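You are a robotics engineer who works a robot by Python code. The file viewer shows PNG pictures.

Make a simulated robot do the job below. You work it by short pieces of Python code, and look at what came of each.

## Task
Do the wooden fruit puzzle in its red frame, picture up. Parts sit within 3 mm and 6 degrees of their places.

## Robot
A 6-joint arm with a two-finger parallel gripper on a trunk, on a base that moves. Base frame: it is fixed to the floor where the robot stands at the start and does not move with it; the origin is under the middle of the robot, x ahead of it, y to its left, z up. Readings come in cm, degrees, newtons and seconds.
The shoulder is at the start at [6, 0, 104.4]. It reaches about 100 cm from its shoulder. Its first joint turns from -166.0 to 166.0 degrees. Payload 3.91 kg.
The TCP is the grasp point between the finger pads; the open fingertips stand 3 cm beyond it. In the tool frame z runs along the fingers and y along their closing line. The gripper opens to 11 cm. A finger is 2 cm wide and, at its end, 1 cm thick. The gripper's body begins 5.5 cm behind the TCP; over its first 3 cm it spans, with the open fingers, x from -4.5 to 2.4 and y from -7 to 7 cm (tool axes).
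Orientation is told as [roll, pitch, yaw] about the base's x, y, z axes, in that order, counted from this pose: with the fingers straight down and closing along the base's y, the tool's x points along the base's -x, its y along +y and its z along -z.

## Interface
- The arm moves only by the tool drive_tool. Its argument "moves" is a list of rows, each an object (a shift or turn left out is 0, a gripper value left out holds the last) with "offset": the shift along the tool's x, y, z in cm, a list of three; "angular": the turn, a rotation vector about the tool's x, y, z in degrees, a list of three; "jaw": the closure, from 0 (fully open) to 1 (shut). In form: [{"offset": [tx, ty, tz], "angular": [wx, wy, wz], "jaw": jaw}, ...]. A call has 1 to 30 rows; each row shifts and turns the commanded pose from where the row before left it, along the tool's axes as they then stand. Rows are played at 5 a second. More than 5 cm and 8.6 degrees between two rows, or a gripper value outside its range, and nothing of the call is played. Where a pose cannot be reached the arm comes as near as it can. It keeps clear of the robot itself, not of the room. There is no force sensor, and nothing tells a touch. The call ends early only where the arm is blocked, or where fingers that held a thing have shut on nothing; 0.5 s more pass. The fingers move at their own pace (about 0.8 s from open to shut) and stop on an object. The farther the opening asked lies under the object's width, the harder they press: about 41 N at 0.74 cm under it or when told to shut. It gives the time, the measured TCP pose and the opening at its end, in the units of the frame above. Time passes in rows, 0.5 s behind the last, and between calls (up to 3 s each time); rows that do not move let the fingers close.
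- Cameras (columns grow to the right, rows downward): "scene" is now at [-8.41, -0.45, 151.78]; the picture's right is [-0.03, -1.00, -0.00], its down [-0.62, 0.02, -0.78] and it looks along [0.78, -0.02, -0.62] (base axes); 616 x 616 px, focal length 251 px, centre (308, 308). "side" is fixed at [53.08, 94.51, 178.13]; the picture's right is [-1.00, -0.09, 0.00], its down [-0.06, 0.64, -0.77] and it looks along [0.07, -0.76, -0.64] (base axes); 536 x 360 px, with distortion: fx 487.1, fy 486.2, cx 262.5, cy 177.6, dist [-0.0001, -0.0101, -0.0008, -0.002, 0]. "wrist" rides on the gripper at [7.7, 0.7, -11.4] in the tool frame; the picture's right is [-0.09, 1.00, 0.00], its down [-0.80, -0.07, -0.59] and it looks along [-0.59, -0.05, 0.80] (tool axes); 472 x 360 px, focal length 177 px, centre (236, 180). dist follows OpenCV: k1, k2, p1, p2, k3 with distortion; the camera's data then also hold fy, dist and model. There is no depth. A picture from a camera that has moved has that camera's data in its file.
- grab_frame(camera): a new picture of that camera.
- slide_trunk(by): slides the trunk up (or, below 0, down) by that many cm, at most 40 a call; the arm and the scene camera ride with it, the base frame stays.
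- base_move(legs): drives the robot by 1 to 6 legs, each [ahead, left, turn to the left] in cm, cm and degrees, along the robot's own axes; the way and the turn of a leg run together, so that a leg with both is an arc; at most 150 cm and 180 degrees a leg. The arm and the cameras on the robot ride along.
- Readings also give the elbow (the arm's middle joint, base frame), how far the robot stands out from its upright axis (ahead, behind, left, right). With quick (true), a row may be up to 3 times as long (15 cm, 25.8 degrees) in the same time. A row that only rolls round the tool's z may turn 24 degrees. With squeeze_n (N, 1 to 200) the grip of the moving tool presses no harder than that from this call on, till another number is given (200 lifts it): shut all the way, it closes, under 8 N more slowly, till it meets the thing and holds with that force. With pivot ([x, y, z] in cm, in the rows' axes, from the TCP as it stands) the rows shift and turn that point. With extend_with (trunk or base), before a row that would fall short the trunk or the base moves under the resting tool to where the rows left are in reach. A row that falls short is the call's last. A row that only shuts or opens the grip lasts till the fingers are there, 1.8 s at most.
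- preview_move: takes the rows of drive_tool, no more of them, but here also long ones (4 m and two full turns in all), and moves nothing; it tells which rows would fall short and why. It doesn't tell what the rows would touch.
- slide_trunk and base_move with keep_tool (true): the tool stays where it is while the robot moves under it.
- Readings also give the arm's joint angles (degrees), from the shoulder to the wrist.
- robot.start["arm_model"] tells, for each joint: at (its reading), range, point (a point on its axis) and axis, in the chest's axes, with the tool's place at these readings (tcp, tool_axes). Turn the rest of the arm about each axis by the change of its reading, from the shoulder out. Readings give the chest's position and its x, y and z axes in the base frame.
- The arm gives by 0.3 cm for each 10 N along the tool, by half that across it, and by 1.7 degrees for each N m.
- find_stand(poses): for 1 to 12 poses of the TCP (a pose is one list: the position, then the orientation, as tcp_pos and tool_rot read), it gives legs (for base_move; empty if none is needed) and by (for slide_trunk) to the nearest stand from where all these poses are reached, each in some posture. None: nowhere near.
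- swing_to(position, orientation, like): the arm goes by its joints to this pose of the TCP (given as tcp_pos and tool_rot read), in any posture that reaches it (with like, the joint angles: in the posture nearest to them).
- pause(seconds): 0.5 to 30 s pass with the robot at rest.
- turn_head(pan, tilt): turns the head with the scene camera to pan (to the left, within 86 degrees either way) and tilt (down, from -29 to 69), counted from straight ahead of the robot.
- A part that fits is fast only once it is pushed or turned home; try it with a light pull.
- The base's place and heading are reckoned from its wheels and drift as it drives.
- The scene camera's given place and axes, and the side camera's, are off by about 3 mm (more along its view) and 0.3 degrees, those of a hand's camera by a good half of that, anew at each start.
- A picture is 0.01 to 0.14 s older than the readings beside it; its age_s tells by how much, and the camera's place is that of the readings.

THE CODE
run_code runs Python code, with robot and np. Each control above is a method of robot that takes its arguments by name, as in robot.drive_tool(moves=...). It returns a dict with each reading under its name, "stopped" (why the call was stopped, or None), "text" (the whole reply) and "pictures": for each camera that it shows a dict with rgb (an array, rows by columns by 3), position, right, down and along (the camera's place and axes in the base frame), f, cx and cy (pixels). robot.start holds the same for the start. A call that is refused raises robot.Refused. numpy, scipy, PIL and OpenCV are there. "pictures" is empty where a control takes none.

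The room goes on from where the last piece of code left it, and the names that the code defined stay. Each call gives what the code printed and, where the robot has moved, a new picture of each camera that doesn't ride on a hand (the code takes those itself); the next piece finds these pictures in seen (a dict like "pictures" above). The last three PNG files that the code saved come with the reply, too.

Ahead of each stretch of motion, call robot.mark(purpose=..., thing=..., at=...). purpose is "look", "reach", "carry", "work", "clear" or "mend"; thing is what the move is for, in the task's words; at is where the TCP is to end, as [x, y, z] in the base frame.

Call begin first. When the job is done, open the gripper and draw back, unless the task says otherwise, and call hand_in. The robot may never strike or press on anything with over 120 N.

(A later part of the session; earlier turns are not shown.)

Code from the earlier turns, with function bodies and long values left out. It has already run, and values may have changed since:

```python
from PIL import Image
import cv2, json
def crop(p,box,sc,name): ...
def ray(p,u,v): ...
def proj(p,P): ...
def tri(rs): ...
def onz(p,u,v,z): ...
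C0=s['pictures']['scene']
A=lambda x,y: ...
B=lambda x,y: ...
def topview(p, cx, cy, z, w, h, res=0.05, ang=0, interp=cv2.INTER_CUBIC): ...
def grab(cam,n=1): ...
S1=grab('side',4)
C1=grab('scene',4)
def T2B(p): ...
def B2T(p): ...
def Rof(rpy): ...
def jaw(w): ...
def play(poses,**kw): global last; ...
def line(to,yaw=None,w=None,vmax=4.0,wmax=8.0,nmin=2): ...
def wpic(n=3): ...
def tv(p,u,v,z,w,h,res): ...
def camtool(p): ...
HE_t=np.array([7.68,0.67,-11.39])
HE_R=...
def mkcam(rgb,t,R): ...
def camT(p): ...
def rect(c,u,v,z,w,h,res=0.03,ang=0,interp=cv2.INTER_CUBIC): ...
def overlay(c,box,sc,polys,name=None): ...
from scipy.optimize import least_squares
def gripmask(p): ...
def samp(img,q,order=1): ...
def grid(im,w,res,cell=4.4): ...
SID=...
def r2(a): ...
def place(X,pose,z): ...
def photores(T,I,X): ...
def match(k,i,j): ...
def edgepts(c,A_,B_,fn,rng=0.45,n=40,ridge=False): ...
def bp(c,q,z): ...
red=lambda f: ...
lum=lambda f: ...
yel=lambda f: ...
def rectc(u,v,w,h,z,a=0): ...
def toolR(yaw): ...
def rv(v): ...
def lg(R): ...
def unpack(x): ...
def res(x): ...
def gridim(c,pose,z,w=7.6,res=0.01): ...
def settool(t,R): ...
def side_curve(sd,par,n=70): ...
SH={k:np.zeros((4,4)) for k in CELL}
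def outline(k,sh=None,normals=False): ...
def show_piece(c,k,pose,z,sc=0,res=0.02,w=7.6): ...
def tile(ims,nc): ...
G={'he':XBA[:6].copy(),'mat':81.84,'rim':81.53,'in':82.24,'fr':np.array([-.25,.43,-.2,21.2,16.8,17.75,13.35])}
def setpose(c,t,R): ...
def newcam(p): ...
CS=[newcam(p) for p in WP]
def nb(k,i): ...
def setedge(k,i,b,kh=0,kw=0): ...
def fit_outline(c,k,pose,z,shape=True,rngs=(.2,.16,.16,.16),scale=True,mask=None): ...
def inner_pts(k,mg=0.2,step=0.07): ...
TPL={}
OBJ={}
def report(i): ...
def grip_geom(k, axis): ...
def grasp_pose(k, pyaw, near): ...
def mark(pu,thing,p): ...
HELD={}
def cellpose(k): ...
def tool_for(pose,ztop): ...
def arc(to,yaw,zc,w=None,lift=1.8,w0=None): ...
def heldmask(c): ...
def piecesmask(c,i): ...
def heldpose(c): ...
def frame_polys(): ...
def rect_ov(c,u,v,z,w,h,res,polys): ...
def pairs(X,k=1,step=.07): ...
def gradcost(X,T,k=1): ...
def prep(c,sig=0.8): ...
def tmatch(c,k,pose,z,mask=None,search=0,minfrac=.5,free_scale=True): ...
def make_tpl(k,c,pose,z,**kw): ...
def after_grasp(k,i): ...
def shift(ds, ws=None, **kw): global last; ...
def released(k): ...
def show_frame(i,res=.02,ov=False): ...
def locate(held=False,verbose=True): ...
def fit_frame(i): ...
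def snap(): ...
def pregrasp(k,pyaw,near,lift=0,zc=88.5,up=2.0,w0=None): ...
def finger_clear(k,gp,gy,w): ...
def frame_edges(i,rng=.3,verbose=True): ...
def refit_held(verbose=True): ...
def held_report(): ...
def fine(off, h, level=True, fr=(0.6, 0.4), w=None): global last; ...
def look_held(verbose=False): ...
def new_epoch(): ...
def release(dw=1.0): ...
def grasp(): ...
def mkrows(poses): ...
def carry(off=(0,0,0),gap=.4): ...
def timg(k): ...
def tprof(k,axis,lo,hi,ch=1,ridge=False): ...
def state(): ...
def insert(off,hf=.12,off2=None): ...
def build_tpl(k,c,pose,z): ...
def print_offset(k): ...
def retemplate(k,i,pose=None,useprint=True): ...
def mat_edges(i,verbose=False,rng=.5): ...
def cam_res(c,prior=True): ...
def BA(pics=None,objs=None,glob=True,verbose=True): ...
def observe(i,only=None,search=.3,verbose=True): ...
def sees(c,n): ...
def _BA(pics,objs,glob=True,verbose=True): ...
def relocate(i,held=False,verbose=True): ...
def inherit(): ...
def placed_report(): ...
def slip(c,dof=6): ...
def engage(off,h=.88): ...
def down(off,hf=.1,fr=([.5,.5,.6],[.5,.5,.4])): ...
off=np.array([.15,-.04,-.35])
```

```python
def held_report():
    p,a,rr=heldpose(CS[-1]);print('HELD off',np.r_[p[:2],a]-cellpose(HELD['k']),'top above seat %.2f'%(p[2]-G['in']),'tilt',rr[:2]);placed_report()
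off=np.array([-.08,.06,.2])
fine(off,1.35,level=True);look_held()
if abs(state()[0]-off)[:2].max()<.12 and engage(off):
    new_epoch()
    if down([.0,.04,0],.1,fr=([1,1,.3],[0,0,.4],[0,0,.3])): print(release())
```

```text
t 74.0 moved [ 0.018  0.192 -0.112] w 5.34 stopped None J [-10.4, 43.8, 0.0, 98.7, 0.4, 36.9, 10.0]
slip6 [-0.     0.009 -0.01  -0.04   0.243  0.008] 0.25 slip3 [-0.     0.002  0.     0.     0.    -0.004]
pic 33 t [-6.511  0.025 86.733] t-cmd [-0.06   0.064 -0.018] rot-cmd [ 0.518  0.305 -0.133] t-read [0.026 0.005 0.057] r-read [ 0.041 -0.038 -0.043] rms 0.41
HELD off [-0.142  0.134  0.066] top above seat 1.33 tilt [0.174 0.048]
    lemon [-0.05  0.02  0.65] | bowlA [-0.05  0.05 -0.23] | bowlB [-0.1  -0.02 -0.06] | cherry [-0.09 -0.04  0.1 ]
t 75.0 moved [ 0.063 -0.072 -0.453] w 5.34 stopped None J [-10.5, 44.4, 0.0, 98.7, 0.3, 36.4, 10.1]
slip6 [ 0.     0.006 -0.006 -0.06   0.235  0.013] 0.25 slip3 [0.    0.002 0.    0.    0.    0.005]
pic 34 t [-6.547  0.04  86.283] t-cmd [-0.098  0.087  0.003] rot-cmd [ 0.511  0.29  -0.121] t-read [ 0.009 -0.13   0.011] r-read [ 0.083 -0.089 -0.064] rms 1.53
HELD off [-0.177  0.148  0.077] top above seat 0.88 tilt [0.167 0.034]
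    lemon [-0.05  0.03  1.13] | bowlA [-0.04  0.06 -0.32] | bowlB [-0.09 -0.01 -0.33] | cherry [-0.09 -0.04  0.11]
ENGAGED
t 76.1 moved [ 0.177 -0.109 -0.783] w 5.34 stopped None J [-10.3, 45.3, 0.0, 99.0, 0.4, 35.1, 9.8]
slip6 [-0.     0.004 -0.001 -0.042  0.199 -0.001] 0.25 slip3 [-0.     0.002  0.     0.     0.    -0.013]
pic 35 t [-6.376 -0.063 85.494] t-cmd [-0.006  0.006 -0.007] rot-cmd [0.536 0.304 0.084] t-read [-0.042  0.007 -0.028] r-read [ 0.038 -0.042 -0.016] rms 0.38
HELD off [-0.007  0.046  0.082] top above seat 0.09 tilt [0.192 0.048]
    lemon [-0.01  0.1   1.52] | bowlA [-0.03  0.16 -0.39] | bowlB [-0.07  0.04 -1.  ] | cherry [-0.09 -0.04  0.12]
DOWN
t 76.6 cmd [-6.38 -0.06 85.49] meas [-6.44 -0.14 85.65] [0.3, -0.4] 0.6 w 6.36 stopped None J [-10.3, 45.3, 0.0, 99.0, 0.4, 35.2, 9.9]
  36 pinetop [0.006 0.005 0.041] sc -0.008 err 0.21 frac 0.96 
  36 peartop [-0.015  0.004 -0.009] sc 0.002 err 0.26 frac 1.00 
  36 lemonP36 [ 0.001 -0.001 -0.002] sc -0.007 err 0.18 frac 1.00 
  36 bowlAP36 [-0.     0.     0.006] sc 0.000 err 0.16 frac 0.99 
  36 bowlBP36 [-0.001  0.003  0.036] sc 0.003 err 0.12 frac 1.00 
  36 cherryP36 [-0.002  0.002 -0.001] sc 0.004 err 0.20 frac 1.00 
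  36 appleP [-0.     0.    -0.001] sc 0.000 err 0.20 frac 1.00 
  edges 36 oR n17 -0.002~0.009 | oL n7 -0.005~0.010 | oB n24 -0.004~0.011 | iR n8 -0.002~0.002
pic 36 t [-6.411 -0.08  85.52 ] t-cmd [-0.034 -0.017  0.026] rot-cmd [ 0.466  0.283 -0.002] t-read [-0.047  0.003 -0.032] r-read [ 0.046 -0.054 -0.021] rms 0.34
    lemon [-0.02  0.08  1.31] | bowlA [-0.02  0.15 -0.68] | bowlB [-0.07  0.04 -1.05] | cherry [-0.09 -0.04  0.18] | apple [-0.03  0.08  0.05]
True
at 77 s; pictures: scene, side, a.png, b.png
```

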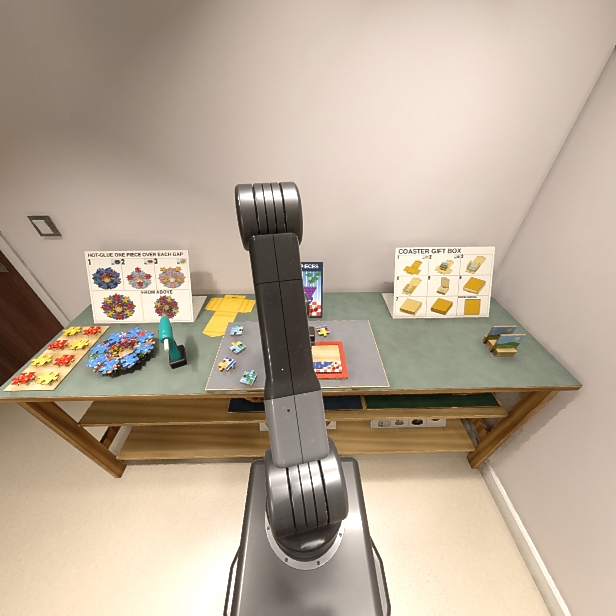

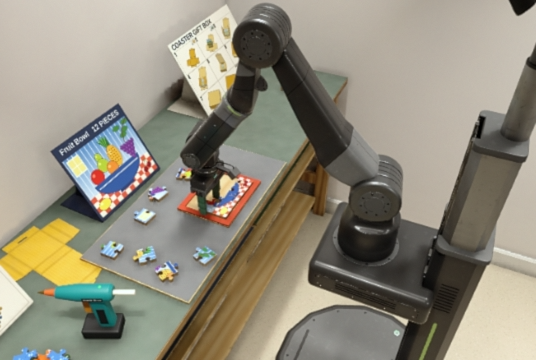

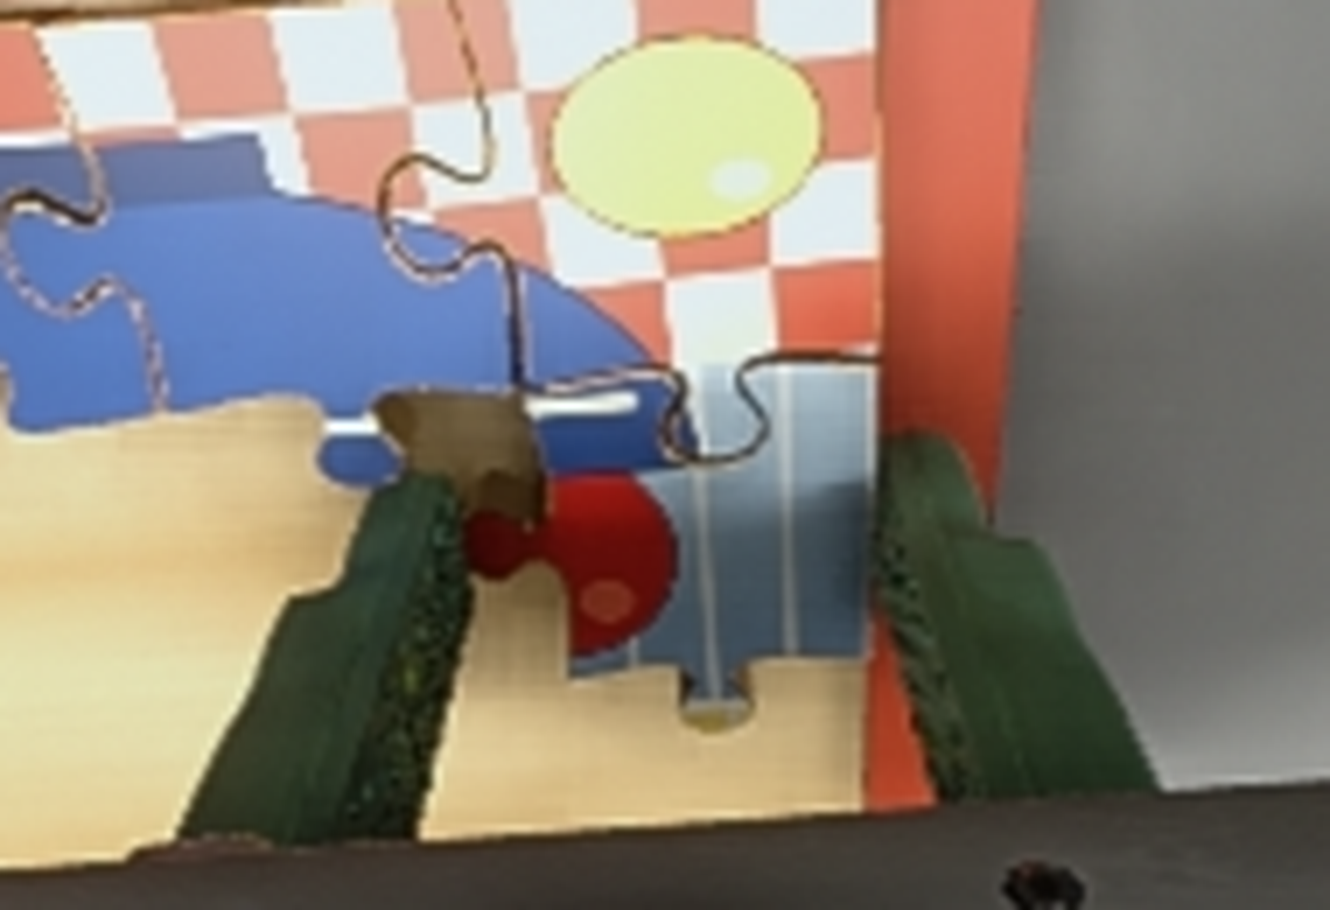

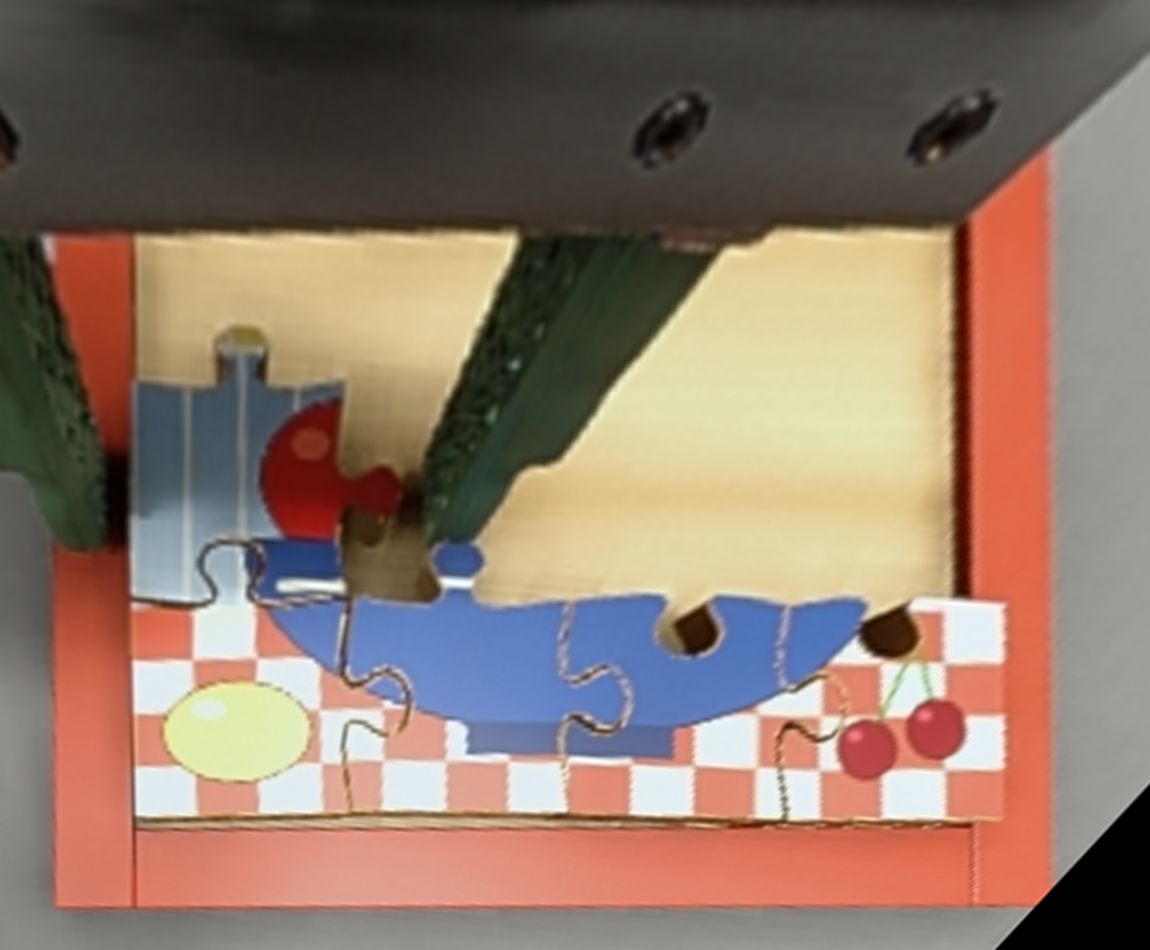

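```python
DEPTH=.32
def cur_placed(): inherit();return {o['k']:o['pose'] for o in OBJ.values() if o['lvl']=='in' and o['to']==999}
def best_off(k,away=.025):
    cp=cur_placed();A_=[];B_=[];N_=[]
    for i in range(4):
        n=nb(k,i)
        if n in cp:
            P=side_curve(SID[k][i],SH[k][i])@r2(90*i).T;d=np.gradient(P,axis=0);d/=np.linalg.norm(d,axis=1)[:,None];e=r2(90*i)@[1,0]
            A_.append(P);N_.append(np.stack([d[:,1],-d[:,0]],1));B_.append(place(P-(4.4+away)*e,cp[n],0)[:,:2])
    A_,B_,N_=map(np.vstack,(A_,B_,N_));f=lambda x:((place(A_,cellpose(k)+x,0)[:,:2]-B_)*N_).sum(1)
    so=least_squares(lambda x:np.r_[f(x)*(1+(f(x)/.03)**2),x[2]*.05],np.zeros(3));print('best off',k,so.x,'worst %.3f'%f(so.x).max());return so.x
i=pregrasp('pear',90,-74,lift=2.2)
im=retemplate('pear',i);BA();settool(CS[-1]['t'],CS[-1]['R'])
print('bowl rim y',tprof('apple',1,1.0,1.6,0),tprof('pear',1,-.7,.5,0),tprof('pear',1,1.0,1.8,0),tprof('pine',1,.2,1.2,0),tprof('grape',1,-2,2,0))
Image.fromarray(np.hstack([im,grasp()])).save('c.png');carry(best_off('pear'));Image.fromarray(show_frame(len(CS)-1)).save('b.png');best_off('pear')
```

```text
t 79.7 rows 13 cmd [ 3.38 14.07 86.73] -73.9 meas [ 3.56 14.03 86.65] [0.3, 0.2] -73.7 w 7.03 stopped None J [1.8, 55.8, 0.0, 70.7, 0.2, 53.2, 72.2]
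  37 pear [ 0.002  0.021 -0.153] sc -0.003 err 0.18 frac 1.00 
  37 bowlBP36 [-0.002 -0.009  0.131] sc 0.008 err 0.20 frac 0.64 
  37 cherryP36 [ 0.001  0.002 -0.027] sc 0.005 err 0.20 frac 1.00 
  edges 37 oR n16 -0.007~0.005 | oB n2 -0.011~0.007 | iR n9 -0.008~0.006 | iT n16 0.001~0.012
pic 37 t [ 3.446 14.101 86.679] t-cmd [ 0.063  0.03  -0.054] rot-cmd [0.309 0.151 0.071] t-read [-0.037  0.103 -0.003] r-read [ 0.009 -0.11  -0.101] rms 0.49
    lemon [-0.02  0.08  1.31] | bowlA [-0.02  0.15 -0.68] | bowlB [-0.07  0.04 -1.06] | cherry [-0.09 -0.04  0.15] | apple [-0.03  0.08  0.05]
tpl pear [  3.209  14.57  195.793] px 0.110 sc -0.0216 err 0.018 260 [[0.17, -0.05, -0.01, 0.01], [0.02, 0.06, 0.03, -0.01], [0.12, -0.0, 0.0, 0.01], [-0.11, -0.06, -0.02, -0.0]]
recentre pear [0. 0.]
G {'he': [0.138, 0.09, -0.186, -0.044, 0.097, 0.0], 'mat': 82.063, 'rim': 81.803, 'in': 82.649, 'fr': [-0.311, 0.041, 0.074, 21.104, 16.68, 17.719, 13.29]} rms 0.52
bowl rim y [4.763 5.579] [5.69] [4.729 5.526] [4.517 4.761 5.585] [4.656 4.676 5.491 8.757]
span 5.711041885605399 [(np.float64(1.05), 'frame'), (np.float64(5.99), 'grape')]
t 82.1 rows 3 cmd [ 3.39 14.05 84.74] -74.1 meas [ 3.43 14.06 84.69] [-0.2, 0.4] -73.9 w 5.59 stopped None J [1.7, 57.8, 0.0, 70.4, 0.3, 52.1, 72.3]
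pic 38 t [ 3.349 14.12  84.766] t-cmd [-0.04   0.072  0.023] rot-cmd [-0.251  0.197  0.119] t-read [-0.087  0.066 -0.008] r-read [ 0.021 -0.066 -0.07 ] rms 0.47
Traceback (most recent call last):
  File "code50", line 16, in <module>
    Image.fromarray(np.hstack([im,grasp()])).save('c.png');carry(best_off('pear'));Image.fromarray(show_frame(len(CS)-1)).save('b.png');best_off('pear')
                                  ~~~~~^^
  File "code37", line 13, in grasp
    i=snap();CS[i]['pmask']=piecesmask(CS[i],i);observe(i,verbose=False);im=after_grasp(k,i);HELD['pyaw']=CUR['pyaw'];refit_held();settool(CS[i]['t'],CS[i]['R'])
                                                                            ~~~~~~~~~~~^^^^^
  File "code23", line 52, in after_grasp
    po,sc,sh,e,n=fit_outline(c,k,m['pose'],G['mat'],shape=False,rngs=(.16,.16))
                                 ~^^^^^^^^
TypeError: 'NoneType' object is not subscriptable
at 82 s; pictures: scene, side, a.png
```

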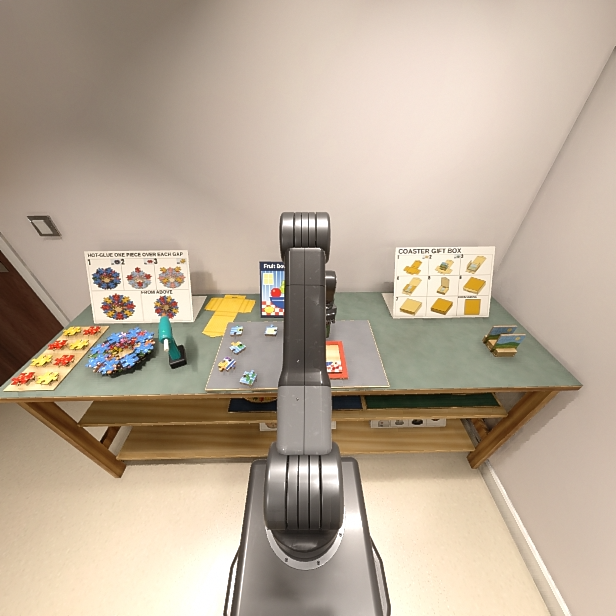

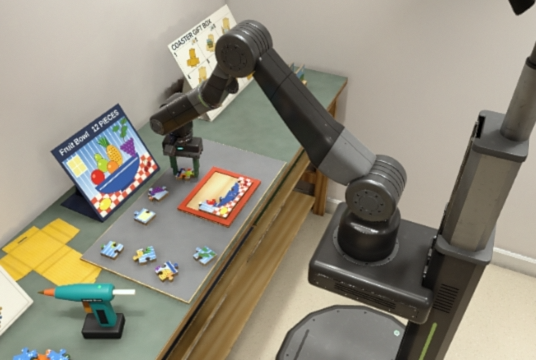

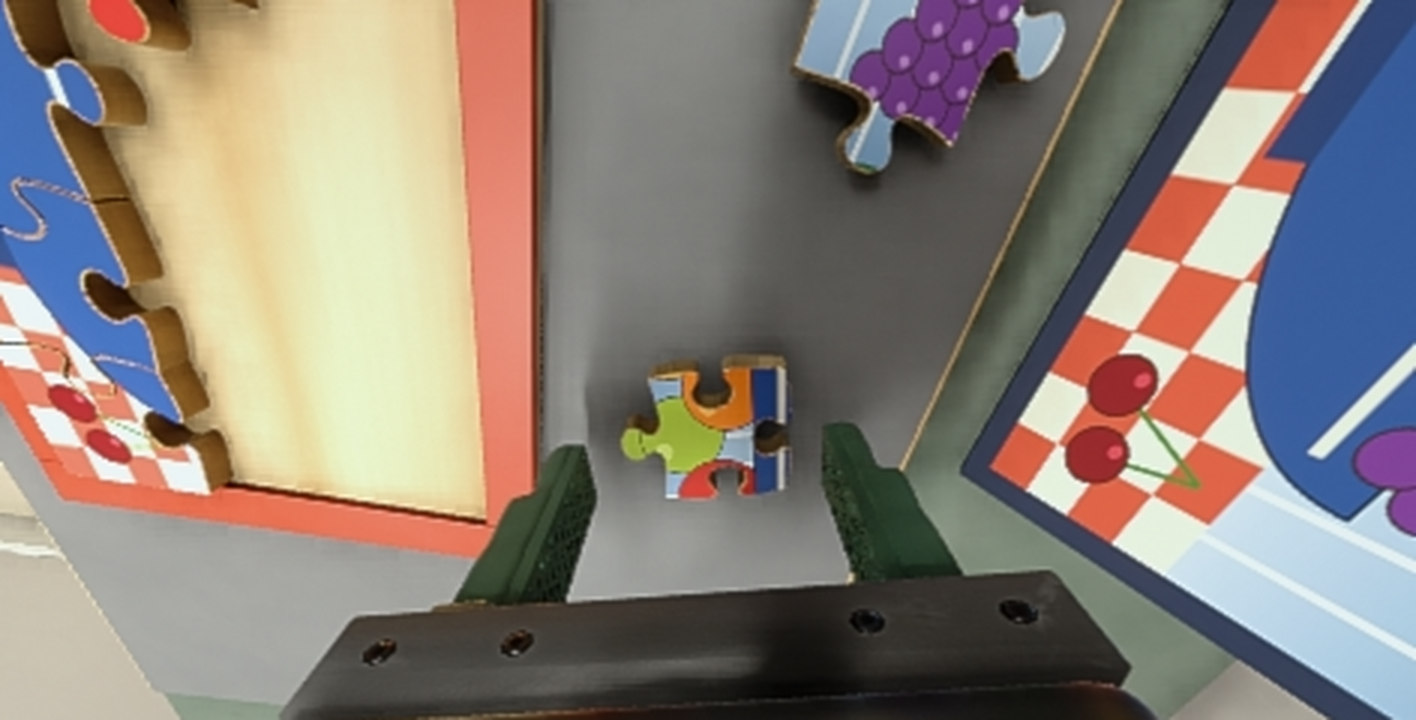

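```python
def tmatch(c,k,pose,z,mask=None,search=0,minfrac=.5,free_scale=True):
    t=TPL[k];X=t['X'];pose=np.array(pose,float);mask=cv2.erode(c['mask'] if mask is None else mask,np.ones((3,3)))
    if ((place(X[:1],pose,z)-c['position'])@c['along'])[0]<4: return None
    ok=samp(mask,proj(c,place(X,pose,z)))>.99
    if ok.mean()<minfrac: return None
    if search:
        Xs=X[ok][::5];Ts=t['fl2'][ok][::5];Ts=Ts-Ts.mean(0);bst=(-9,None)
        for du in np.arange(-search,search+.01,.15):
            for dv in np.arange(-search,search+.01,.15):
                I=samp(c['fl2'],proj(c,place(Xs,pose+[du,dv,0],z)));I=I-I.mean(0);s_=(I*Ts).sum()/np.sqrt((I*I).sum()*(Ts*Ts).sum()+1e-6)
                if s_>bst[0]: bst=(s_,pose+[du,dv,0])
        pose=bst[1]
    E=np.eye(4)[:4 if free_scale else 3];x=np.zeros(4)
    W=lambda x,X:place(X*(1+x[3]*.2),pose+x[:3]*[1,1,20],z)
    for kk in(5,1):
        ok=samp(mask,proj(c,W(x,X)))>.99
        if ok.mean()<minfrac*.9: return None
        Xs=X[ok];gc=gradcost(Xs,t['fl'][ok],kk)
        so=least_squares(lambda y:gc(samp(c['fl'],proj(c,W((y-10)@E,Xs)))),np.clip(E@x+10,9.56,10.44),diff_step=5e-4,loss='soft_l1',f_scale=.5,max_nfev=25,bounds=(9.55,10.45));x=(so.x-10)@E
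    Xs=X[ok];a,b=pairs(Xs);wt=((t['fl'][ok][a]-t['fl'][ok][b])**2).sum(1);wt/=wt.sum();m=wt@Xs[a];sd=np.sqrt(wt@(Xs[a]-m)**2);X4=m+np.array([[1,1],[1,-1],[-1,-1],[-1,1]])*sd
    return {'pose':pose+x[:3]*[1,1,20],'sc':x[3]*.2,'err':float(np.sqrt(np.mean(so.fun**2)))*.55,'X':X4,'q':proj(c,W(x,X4)),'frac':ok.mean()}
for n in list(CS[34]['obs']):
    if OBJ[n]['k'] in('lemon','bowlA','bowlB'): CS[34]['obs'].pop(n)
def recentre(k,i,d):
    pose=tmatch(CS[i],k,OBJ[k]['pose'],G['mat'],free_scale=False)['pose'];pose=pose+np.r_[r2(pose[2])@d[:2],d[2] if len(d)>2 else 0];build_tpl(k,CS[i],pose,G['mat']);OBJ[k]['pose']=pose
    for j in range(len(CS)): observe(j,only=[k],search=.15,verbose=False)
recentre('pear',37,[0,-.045]);BA()
ims=[]
for j in(1,18,23,37):
    m=tmatch(CS[j],'pear',OBJ['pear']['pose'],G['mat'],free_scale=False);po=fit_outline(CS[j],'pear',m['pose'],G['mat'],shape=False,rngs=(.16,.16))[0]
    print(j,(po-m['pose'])[:2]@r2(po[2]),(po-m['pose'])[2],'cam dir',(CS[j]['position'][:2]-po[:2])@r2(po[2]));ims.append(show_piece(CS[j],'pear',m['pose'],G['mat'],res=.015))
im=after_grasp('pear',38);HELD['pyaw']=90;refit_held();p,a,_=heldpose(CS[38]);ims.append(show_piece(CS[38],'pear',np.r_[p[:2],a],G['mat'],res=.015))
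print((tprof('pear',0,1.2,1.9,0,True)+.55)%1.1-.55,(tprof('pear',0,-.9,-.2,0,True)+.55)%1.1-.55)
Image.fromarray(tile(ims,3)).save('c.png')
```

```text
G {'he': [0.141, 0.092, -0.191, -0.047, 0.093, 0.01], 'mat': 82.07, 'rim': 81.81, 'in': 82.659, 'fr': [-0.309, 0.038, 0.07, 21.1, 16.678, 17.718, 13.289]} rms 0.43
1 [0.013 0.042] 0.08678193687748603 cam dir [11.908  6.819]
18 [-0.019  0.093] -0.3323671648464881 cam dir [-1.356 20.796]
23 [-0.063  0.057] 0.27011164126264475 cam dir [-11.611   8.523]
37 [0.001 0.043] 0.009890532072489577 cam dir [ 7.691 -0.127]
pic 38 t [ 3.358 14.113 84.763] t-cmd [-0.031  0.065  0.02 ] rot-cmd [-0.263  0.233  0.11 ] t-read [-0.078  0.059 -0.011] r-read [ 0.009 -0.03  -0.08 ] rms 0.35
held tpl [ 0.093  0.035 -0.217] 0.14 outline [ 0.101 -0.009  0.297] sc -0.0156 e 0.020
in tool [-0.098  0.486  2.69 ]
refit [-0.1    0.509  2.69 ] angle in hand -0.41 sc 0.0090 [ 0.003 -0.007  0.095]
[0.45  0.187 0.127] [ 0.033 -0.482]
at 82 s; pictures: c.png
```

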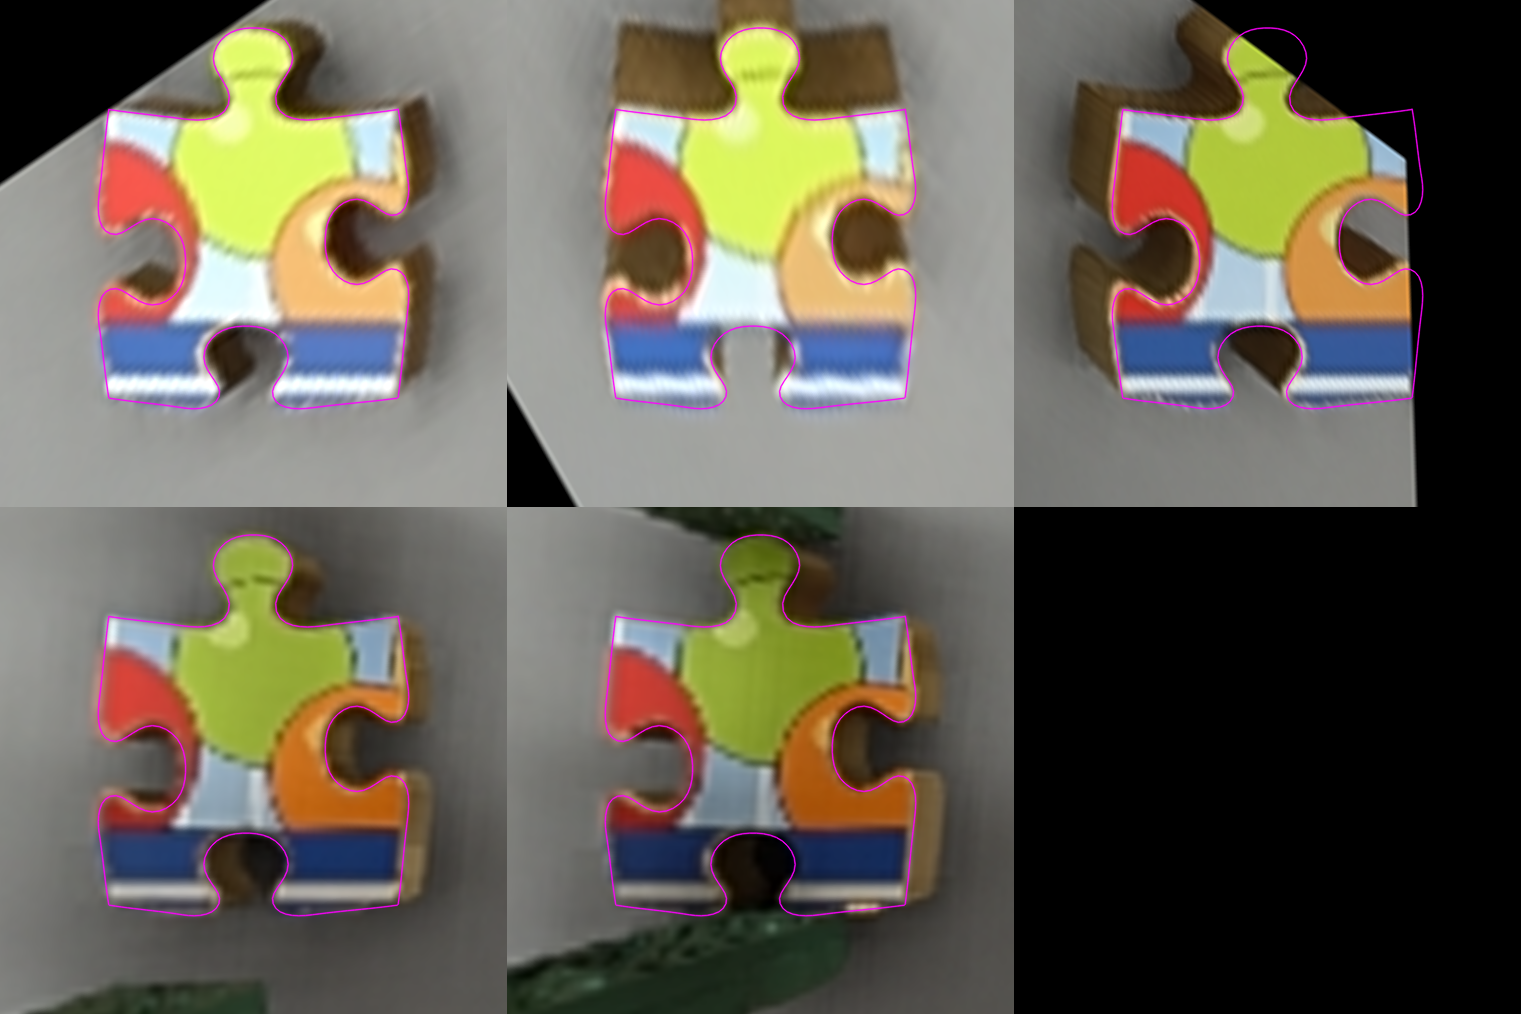

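```python
recentre('pear',37,[-.02,0]);BA(verbose=False);refit_held();settool(CS[-1]['t'],CS[-1]['R'])
carry(best_off('pear'));Image.fromarray(show_frame(len(CS)-1)).save('b.png');off=best_off('pear')
```

```text
refit [-0.121  0.508  2.69 ] angle in hand -0.43 sc 0.0082 [ 0.003 -0.006  0.11 ]
best off pear [-0.     0.156  0.742] worst 0.071
t 87.3 rows 24 cmd [-2.41  0.69 86.95] 91.2 meas [-2.4   0.68 86.91] [0.0, 0.4] 91.1 w 5.59 stopped None J [-5.5, 44.2, 0.0, 97.6, -0.7, 38.1, -84.7]
slip6 [ 0.014  0.     0.024 -0.028 -0.405  0.055] 0.25 slip3 [ 0.001 -0.001  0.     0.     0.     0.001]
  39 grape [ 0.011  0.004 -0.282] sc -0.008 err 0.20 frac 0.80 
  39 bowlAP36 [-0.001  0.003  0.204] sc -0.001 err 0.18 frac 0.50 
  39 bowlBP36 [ 0.004  0.007 -0.025] sc 0.002 err 0.16 frac 1.00 
  39 cherryP36 [-0.005  0.006 -0.068] sc 0.004 err 0.27 frac 0.81 
  edges 39 oT n16 -0.007~0.002 | oB n17 0.006~0.008 | iT n8 -0.011~0.003
pic 39 t [-2.401  0.687 86.844] t-cmd [ 0.008 -0.002 -0.107] rot-cmd [ 0.146 -0.474 -0.215] t-read [ 0.02  -0.013 -0.016] r-read [ 0.117 -0.022 -0.064] rms 0.36
G {'he': [0.139, 0.093, -0.189, -0.044, 0.096, 0.013], 'mat': 82.071, 'rim': 81.812, 'in': 82.66, 'fr': [-0.306, 0.034, 0.062, 21.097, 16.674, 17.714, 13.287]} rms 0.44
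refit [-0.121  0.508  2.689] angle in hand -0.43 sc 0.0081 [ 0.003 -0.006  0.11 ]
HELD off [0.015 0.154 0.523] top above seat 1.49 tilt [-0.056 -0.182]
    lemon [-0.01  0.09  1.32] | bowlA [-0.02  0.16 -0.61] | bowlB [-0.07  0.04 -1.05] | cherry [-0.1  -0.03  0.13] | apple [-0.03  0.08  0.05]
best off pear [-0.002  0.159  0.776] worst 0.070
at 87 s; pictures: scene, side, a.png, b.png
```

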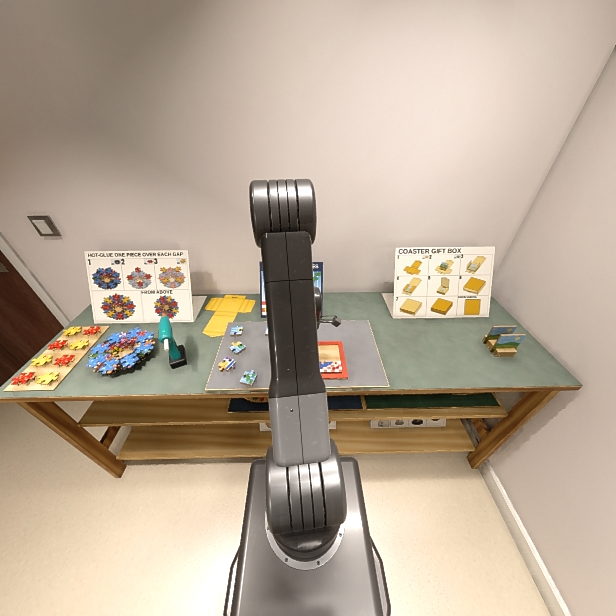

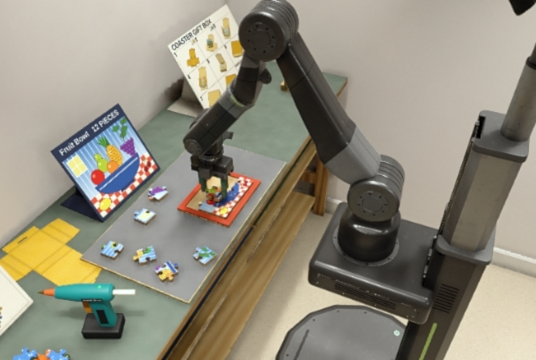

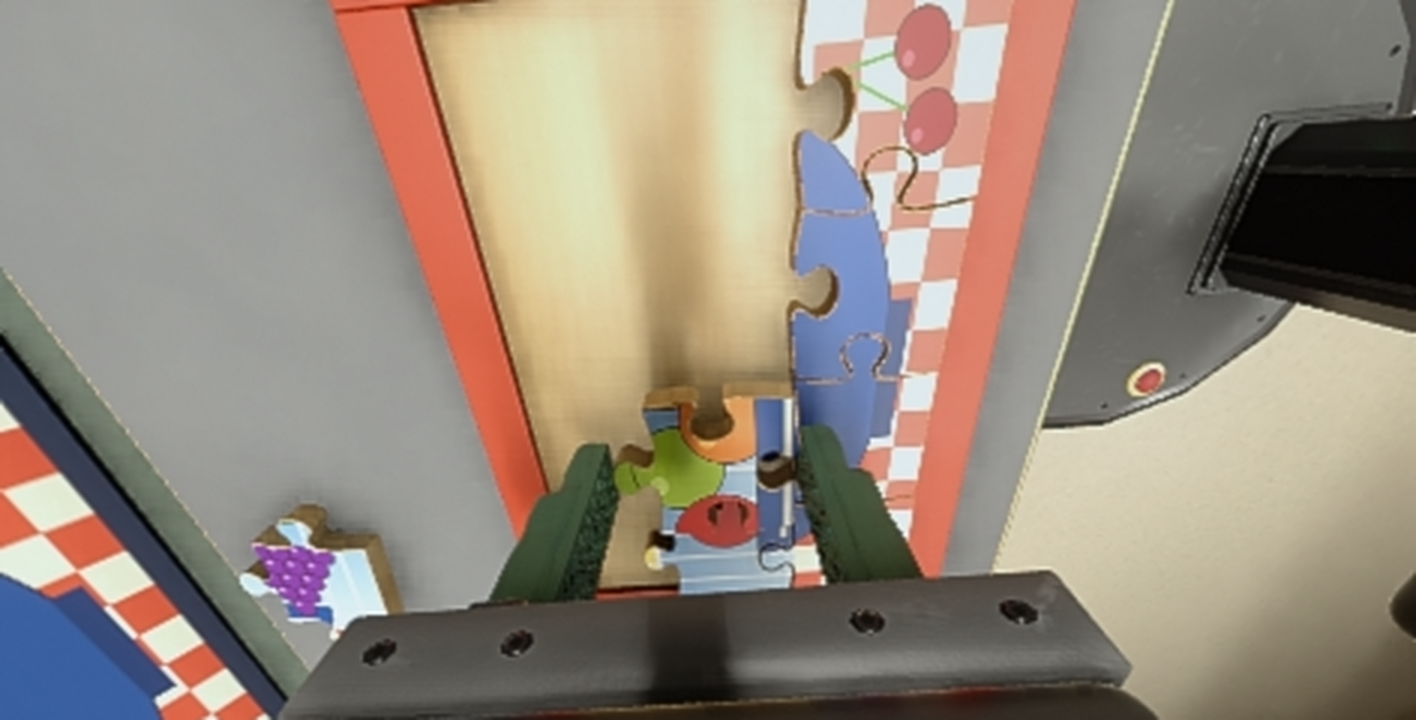

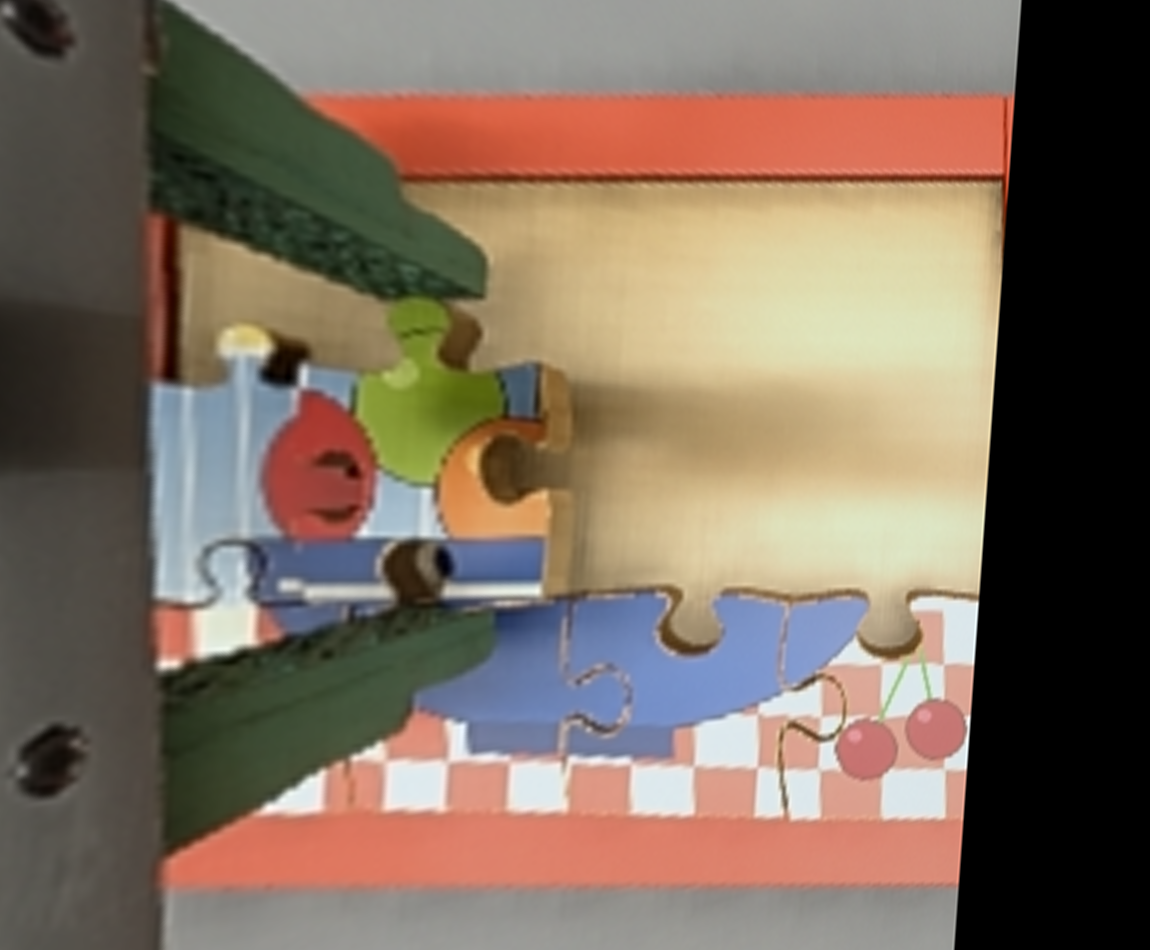

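```python
new_epoch()
if engage([.005,.155,.55]):
    new_epoch()
    if down([-.02,.0,.05],.56,fr=([.6,.6,.6],[.4,.4,.4])): print(release())
```

```text
t 88.3 moved [-0.01   0.001 -0.613] w 5.59 stopped None J [-5.4, 44.9, 0.0, 97.7, -0.7, 37.3, -84.6]
slip6 [ 0.013  0.001  0.024 -0.028 -0.337  0.054] 0.25 slip3 [ 0.001 -0.001  0.     0.     0.     0.005]
pic 40 t [-2.362  0.648 86.29 ] t-cmd [ 0.051 -0.042  0.059] rot-cmd [ 0.091 -0.429 -0.224] t-read [ 0.076  0.001 -0.008] r-read [ 0.038 -0.019 -0.067] rms 0.25
HELD off [0.052 0.111 0.326] top above seat 0.94 tilt [-0.097 -0.142]
    lemon(old) [-0.01  0.09  1.32] | bowlA [-0.02  0.17 -1.61] | bowlB [-0.1   0.05 -1.07] | cherry [-0.13 -0.03 -0.09] | apple(old) [-0.03  0.08  0.05]
ENGAGED
t 88.9 moved [-0.069 -0.112 -0.379] w 5.59 stopped None J [-5.5, 45.1, 0.0, 98.0, -0.7, 36.7, -84.5]
slip6 [ 0.014  0.001  0.025 -0.01  -0.348  0.051] 0.25 slip3 [ 0.001 -0.001  0.     0.     0.     0.001]
pic 41 t [-2.393  0.467 85.939] t-cmd [ 0.038 -0.069  0.028] rot-cmd [ 0.109 -0.471  0.316] t-read [ 0.021 -0.021 -0.112] r-read [ 0.048 -0.025 -0.062] rms 0.29
HELD off [ 0.023 -0.069  0.365] top above seat 0.59 tilt [-0.077 -0.184]
    lemon(old) [-0.01  0.09  1.32] | bowlA(old) [-0.02  0.17 -1.61] | bowlB [-0.05  0.02 -0.46] | cherry [-0.1  -0.03 -0.17] | apple [ 0.03  0.03 -0.86]
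DOWN
t 89.5 cmd [-2.39  0.47 85.94] meas [-2.4  0.5 86.1] [-0.4, 0.4] 90.9 w 6.6 stopped None J [-5.5, 45.1, 0.0, 98.1, -0.8, 36.5, -84.4]
  42 grape [-0.001  0.004  0.028] sc -0.004 err 0.21 frac 0.74 
  42 bowlAP42 [ 0.003 -0.005  0.099] sc -0.006 err 0.18 frac 0.42 
  42 bowlBP42 [ 0.001 -0.001 -0.008] sc -0.001 err 0.15 frac 1.00 
  42 cherryP42 [-0.001  0.    -0.015] sc 0.003 err 0.28 frac 0.76 
  42 appleP42 [ 0.006  0.001 -0.009] sc -0.006 err 0.19 frac 0.61 
  42 pearP [-0.003  0.004 -0.007] sc 0.008 err 0.18 frac 1.00 
  edges 42 oT n15 -0.007~0.003 | oB n16 -0.000~0.007 | iT n12 -0.009~0.006
pic 42 t [-2.417  0.501 85.989] t-cmd [-0.023  0.034  0.05 ] rot-cmd [ 0.314 -0.456 -0.022] t-read [-0.009  0.017 -0.061] r-read [ 0.011 -0.058 -0.017] rms 0.30
    lemon(old) [-0.01  0.09  1.32] | bowlA [ 0.02  0.03 -0.43] | bowlB [-0.07  0.02 -0.47] | cherry [-0.12 -0.03 -0.19] | apple [ 0.02  0.02 -0.27] | pear [-0.02  0.01  0.4 ]
True
at 90 s; pictures: scene, side, a.png, b.png
```

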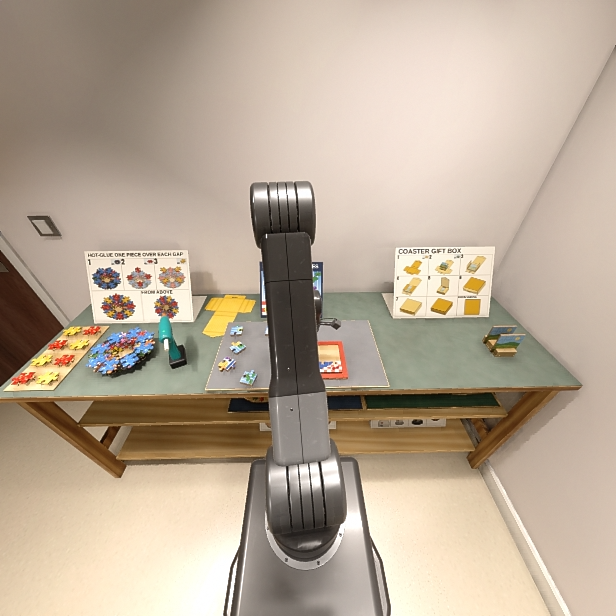

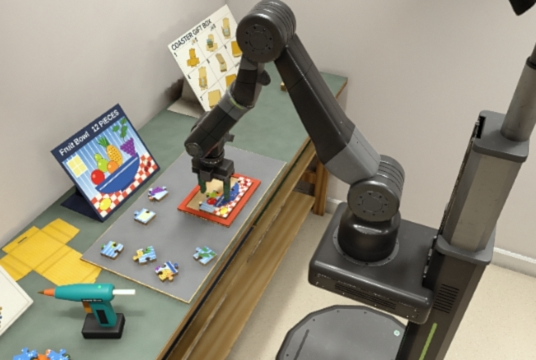

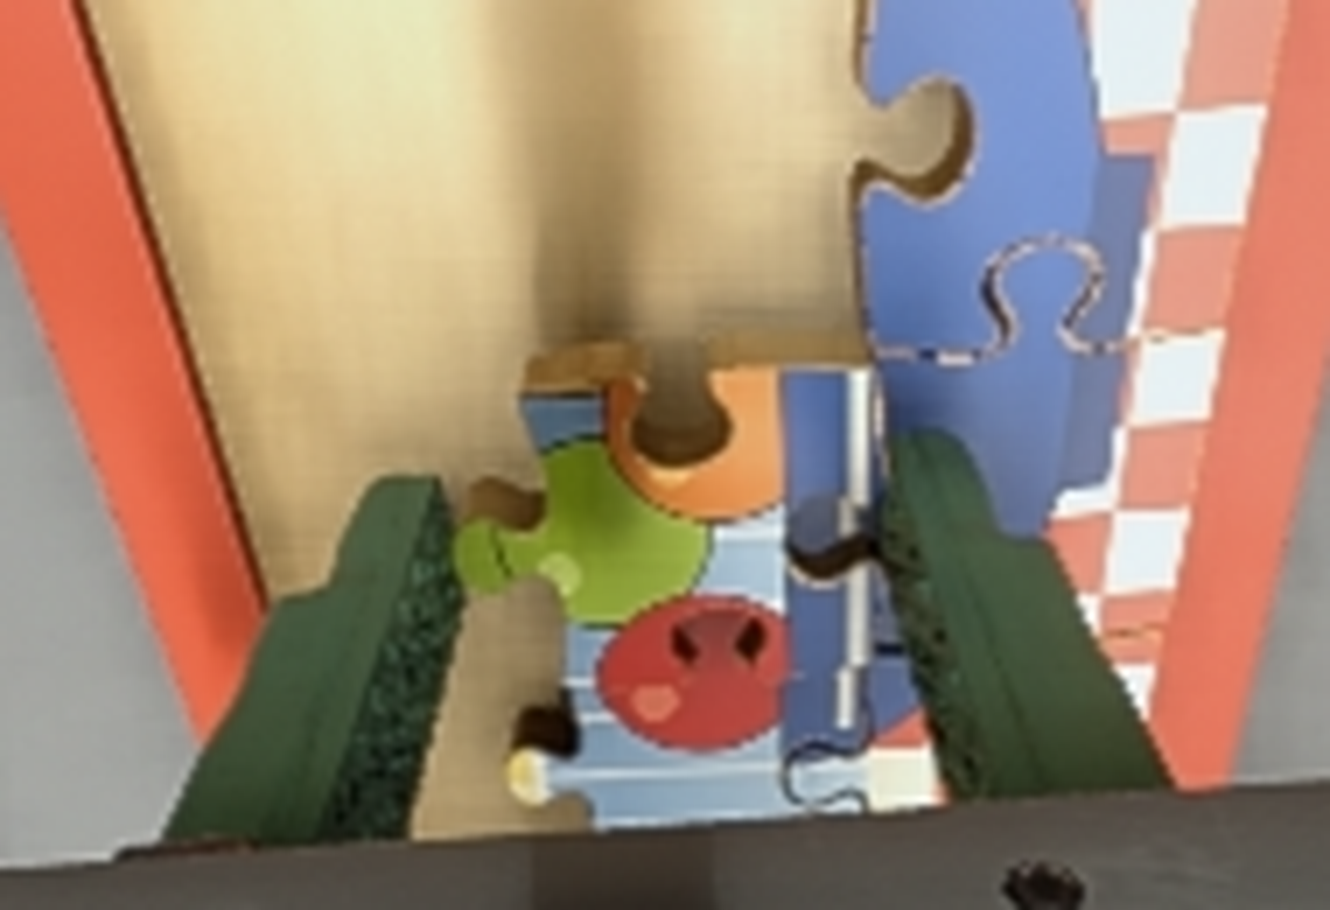

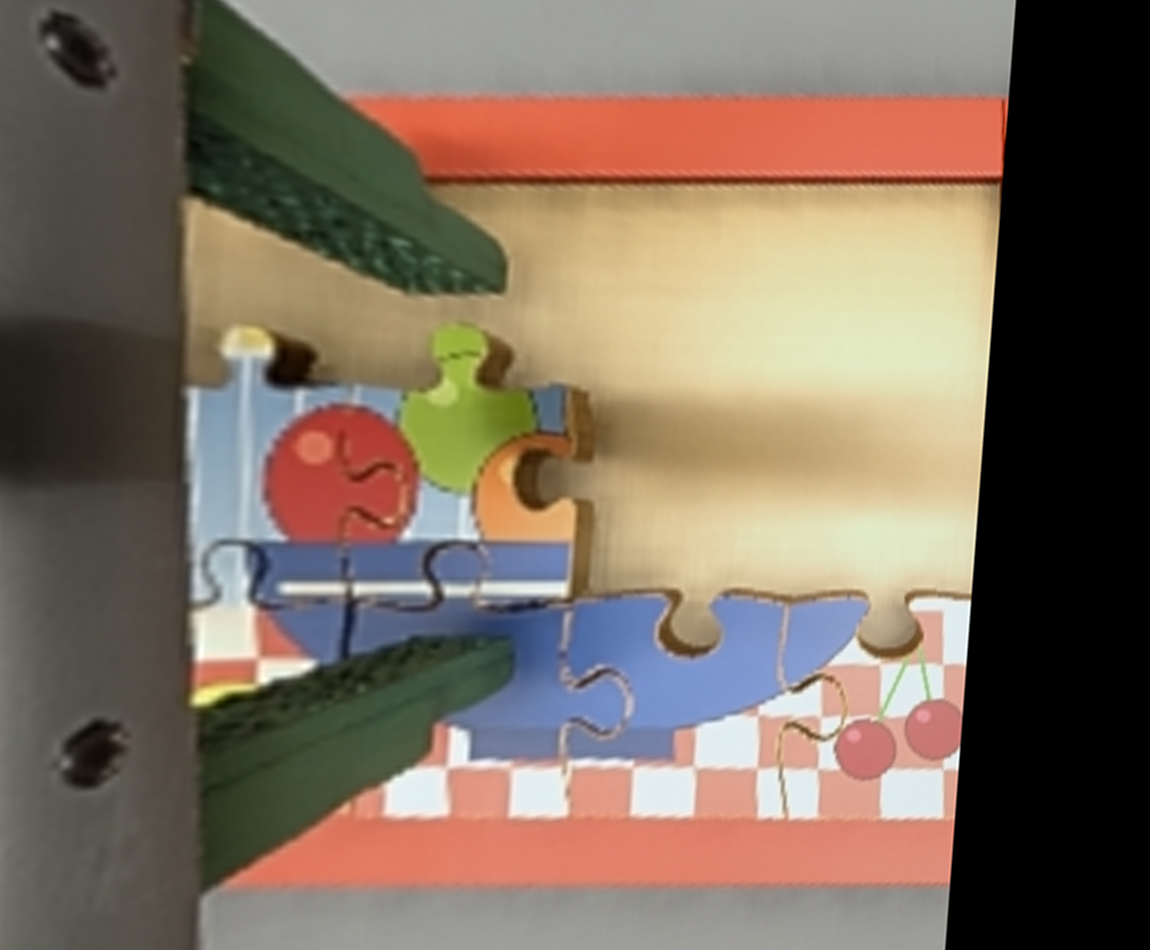

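```python
crop(C1,(140,300,220,380),10,'a.png');crop(S1,(20,265,160,355),7,'b.png');crop(C0,(205,250,255,305),12,'c.png')
c=mkcam(None,HE_t+G['he'][:3],rv(G['he'][3:])@HE_R)
for q in((46,320),(432,308),(376,222)):
    d=c['along']+(q[0]-236)/177*c['right']+(q[1]-180)/177*c['down'];print(c['position']+d*(2.3-c['position'][0])/d[0])
```

```text
[ 2.3   -4.985 -9.943]
[ 2.3    5.113 -9.938]
[ 2.3    5.425 -7.264]
at 90 s; pictures: a.png, b.png, c.png
```

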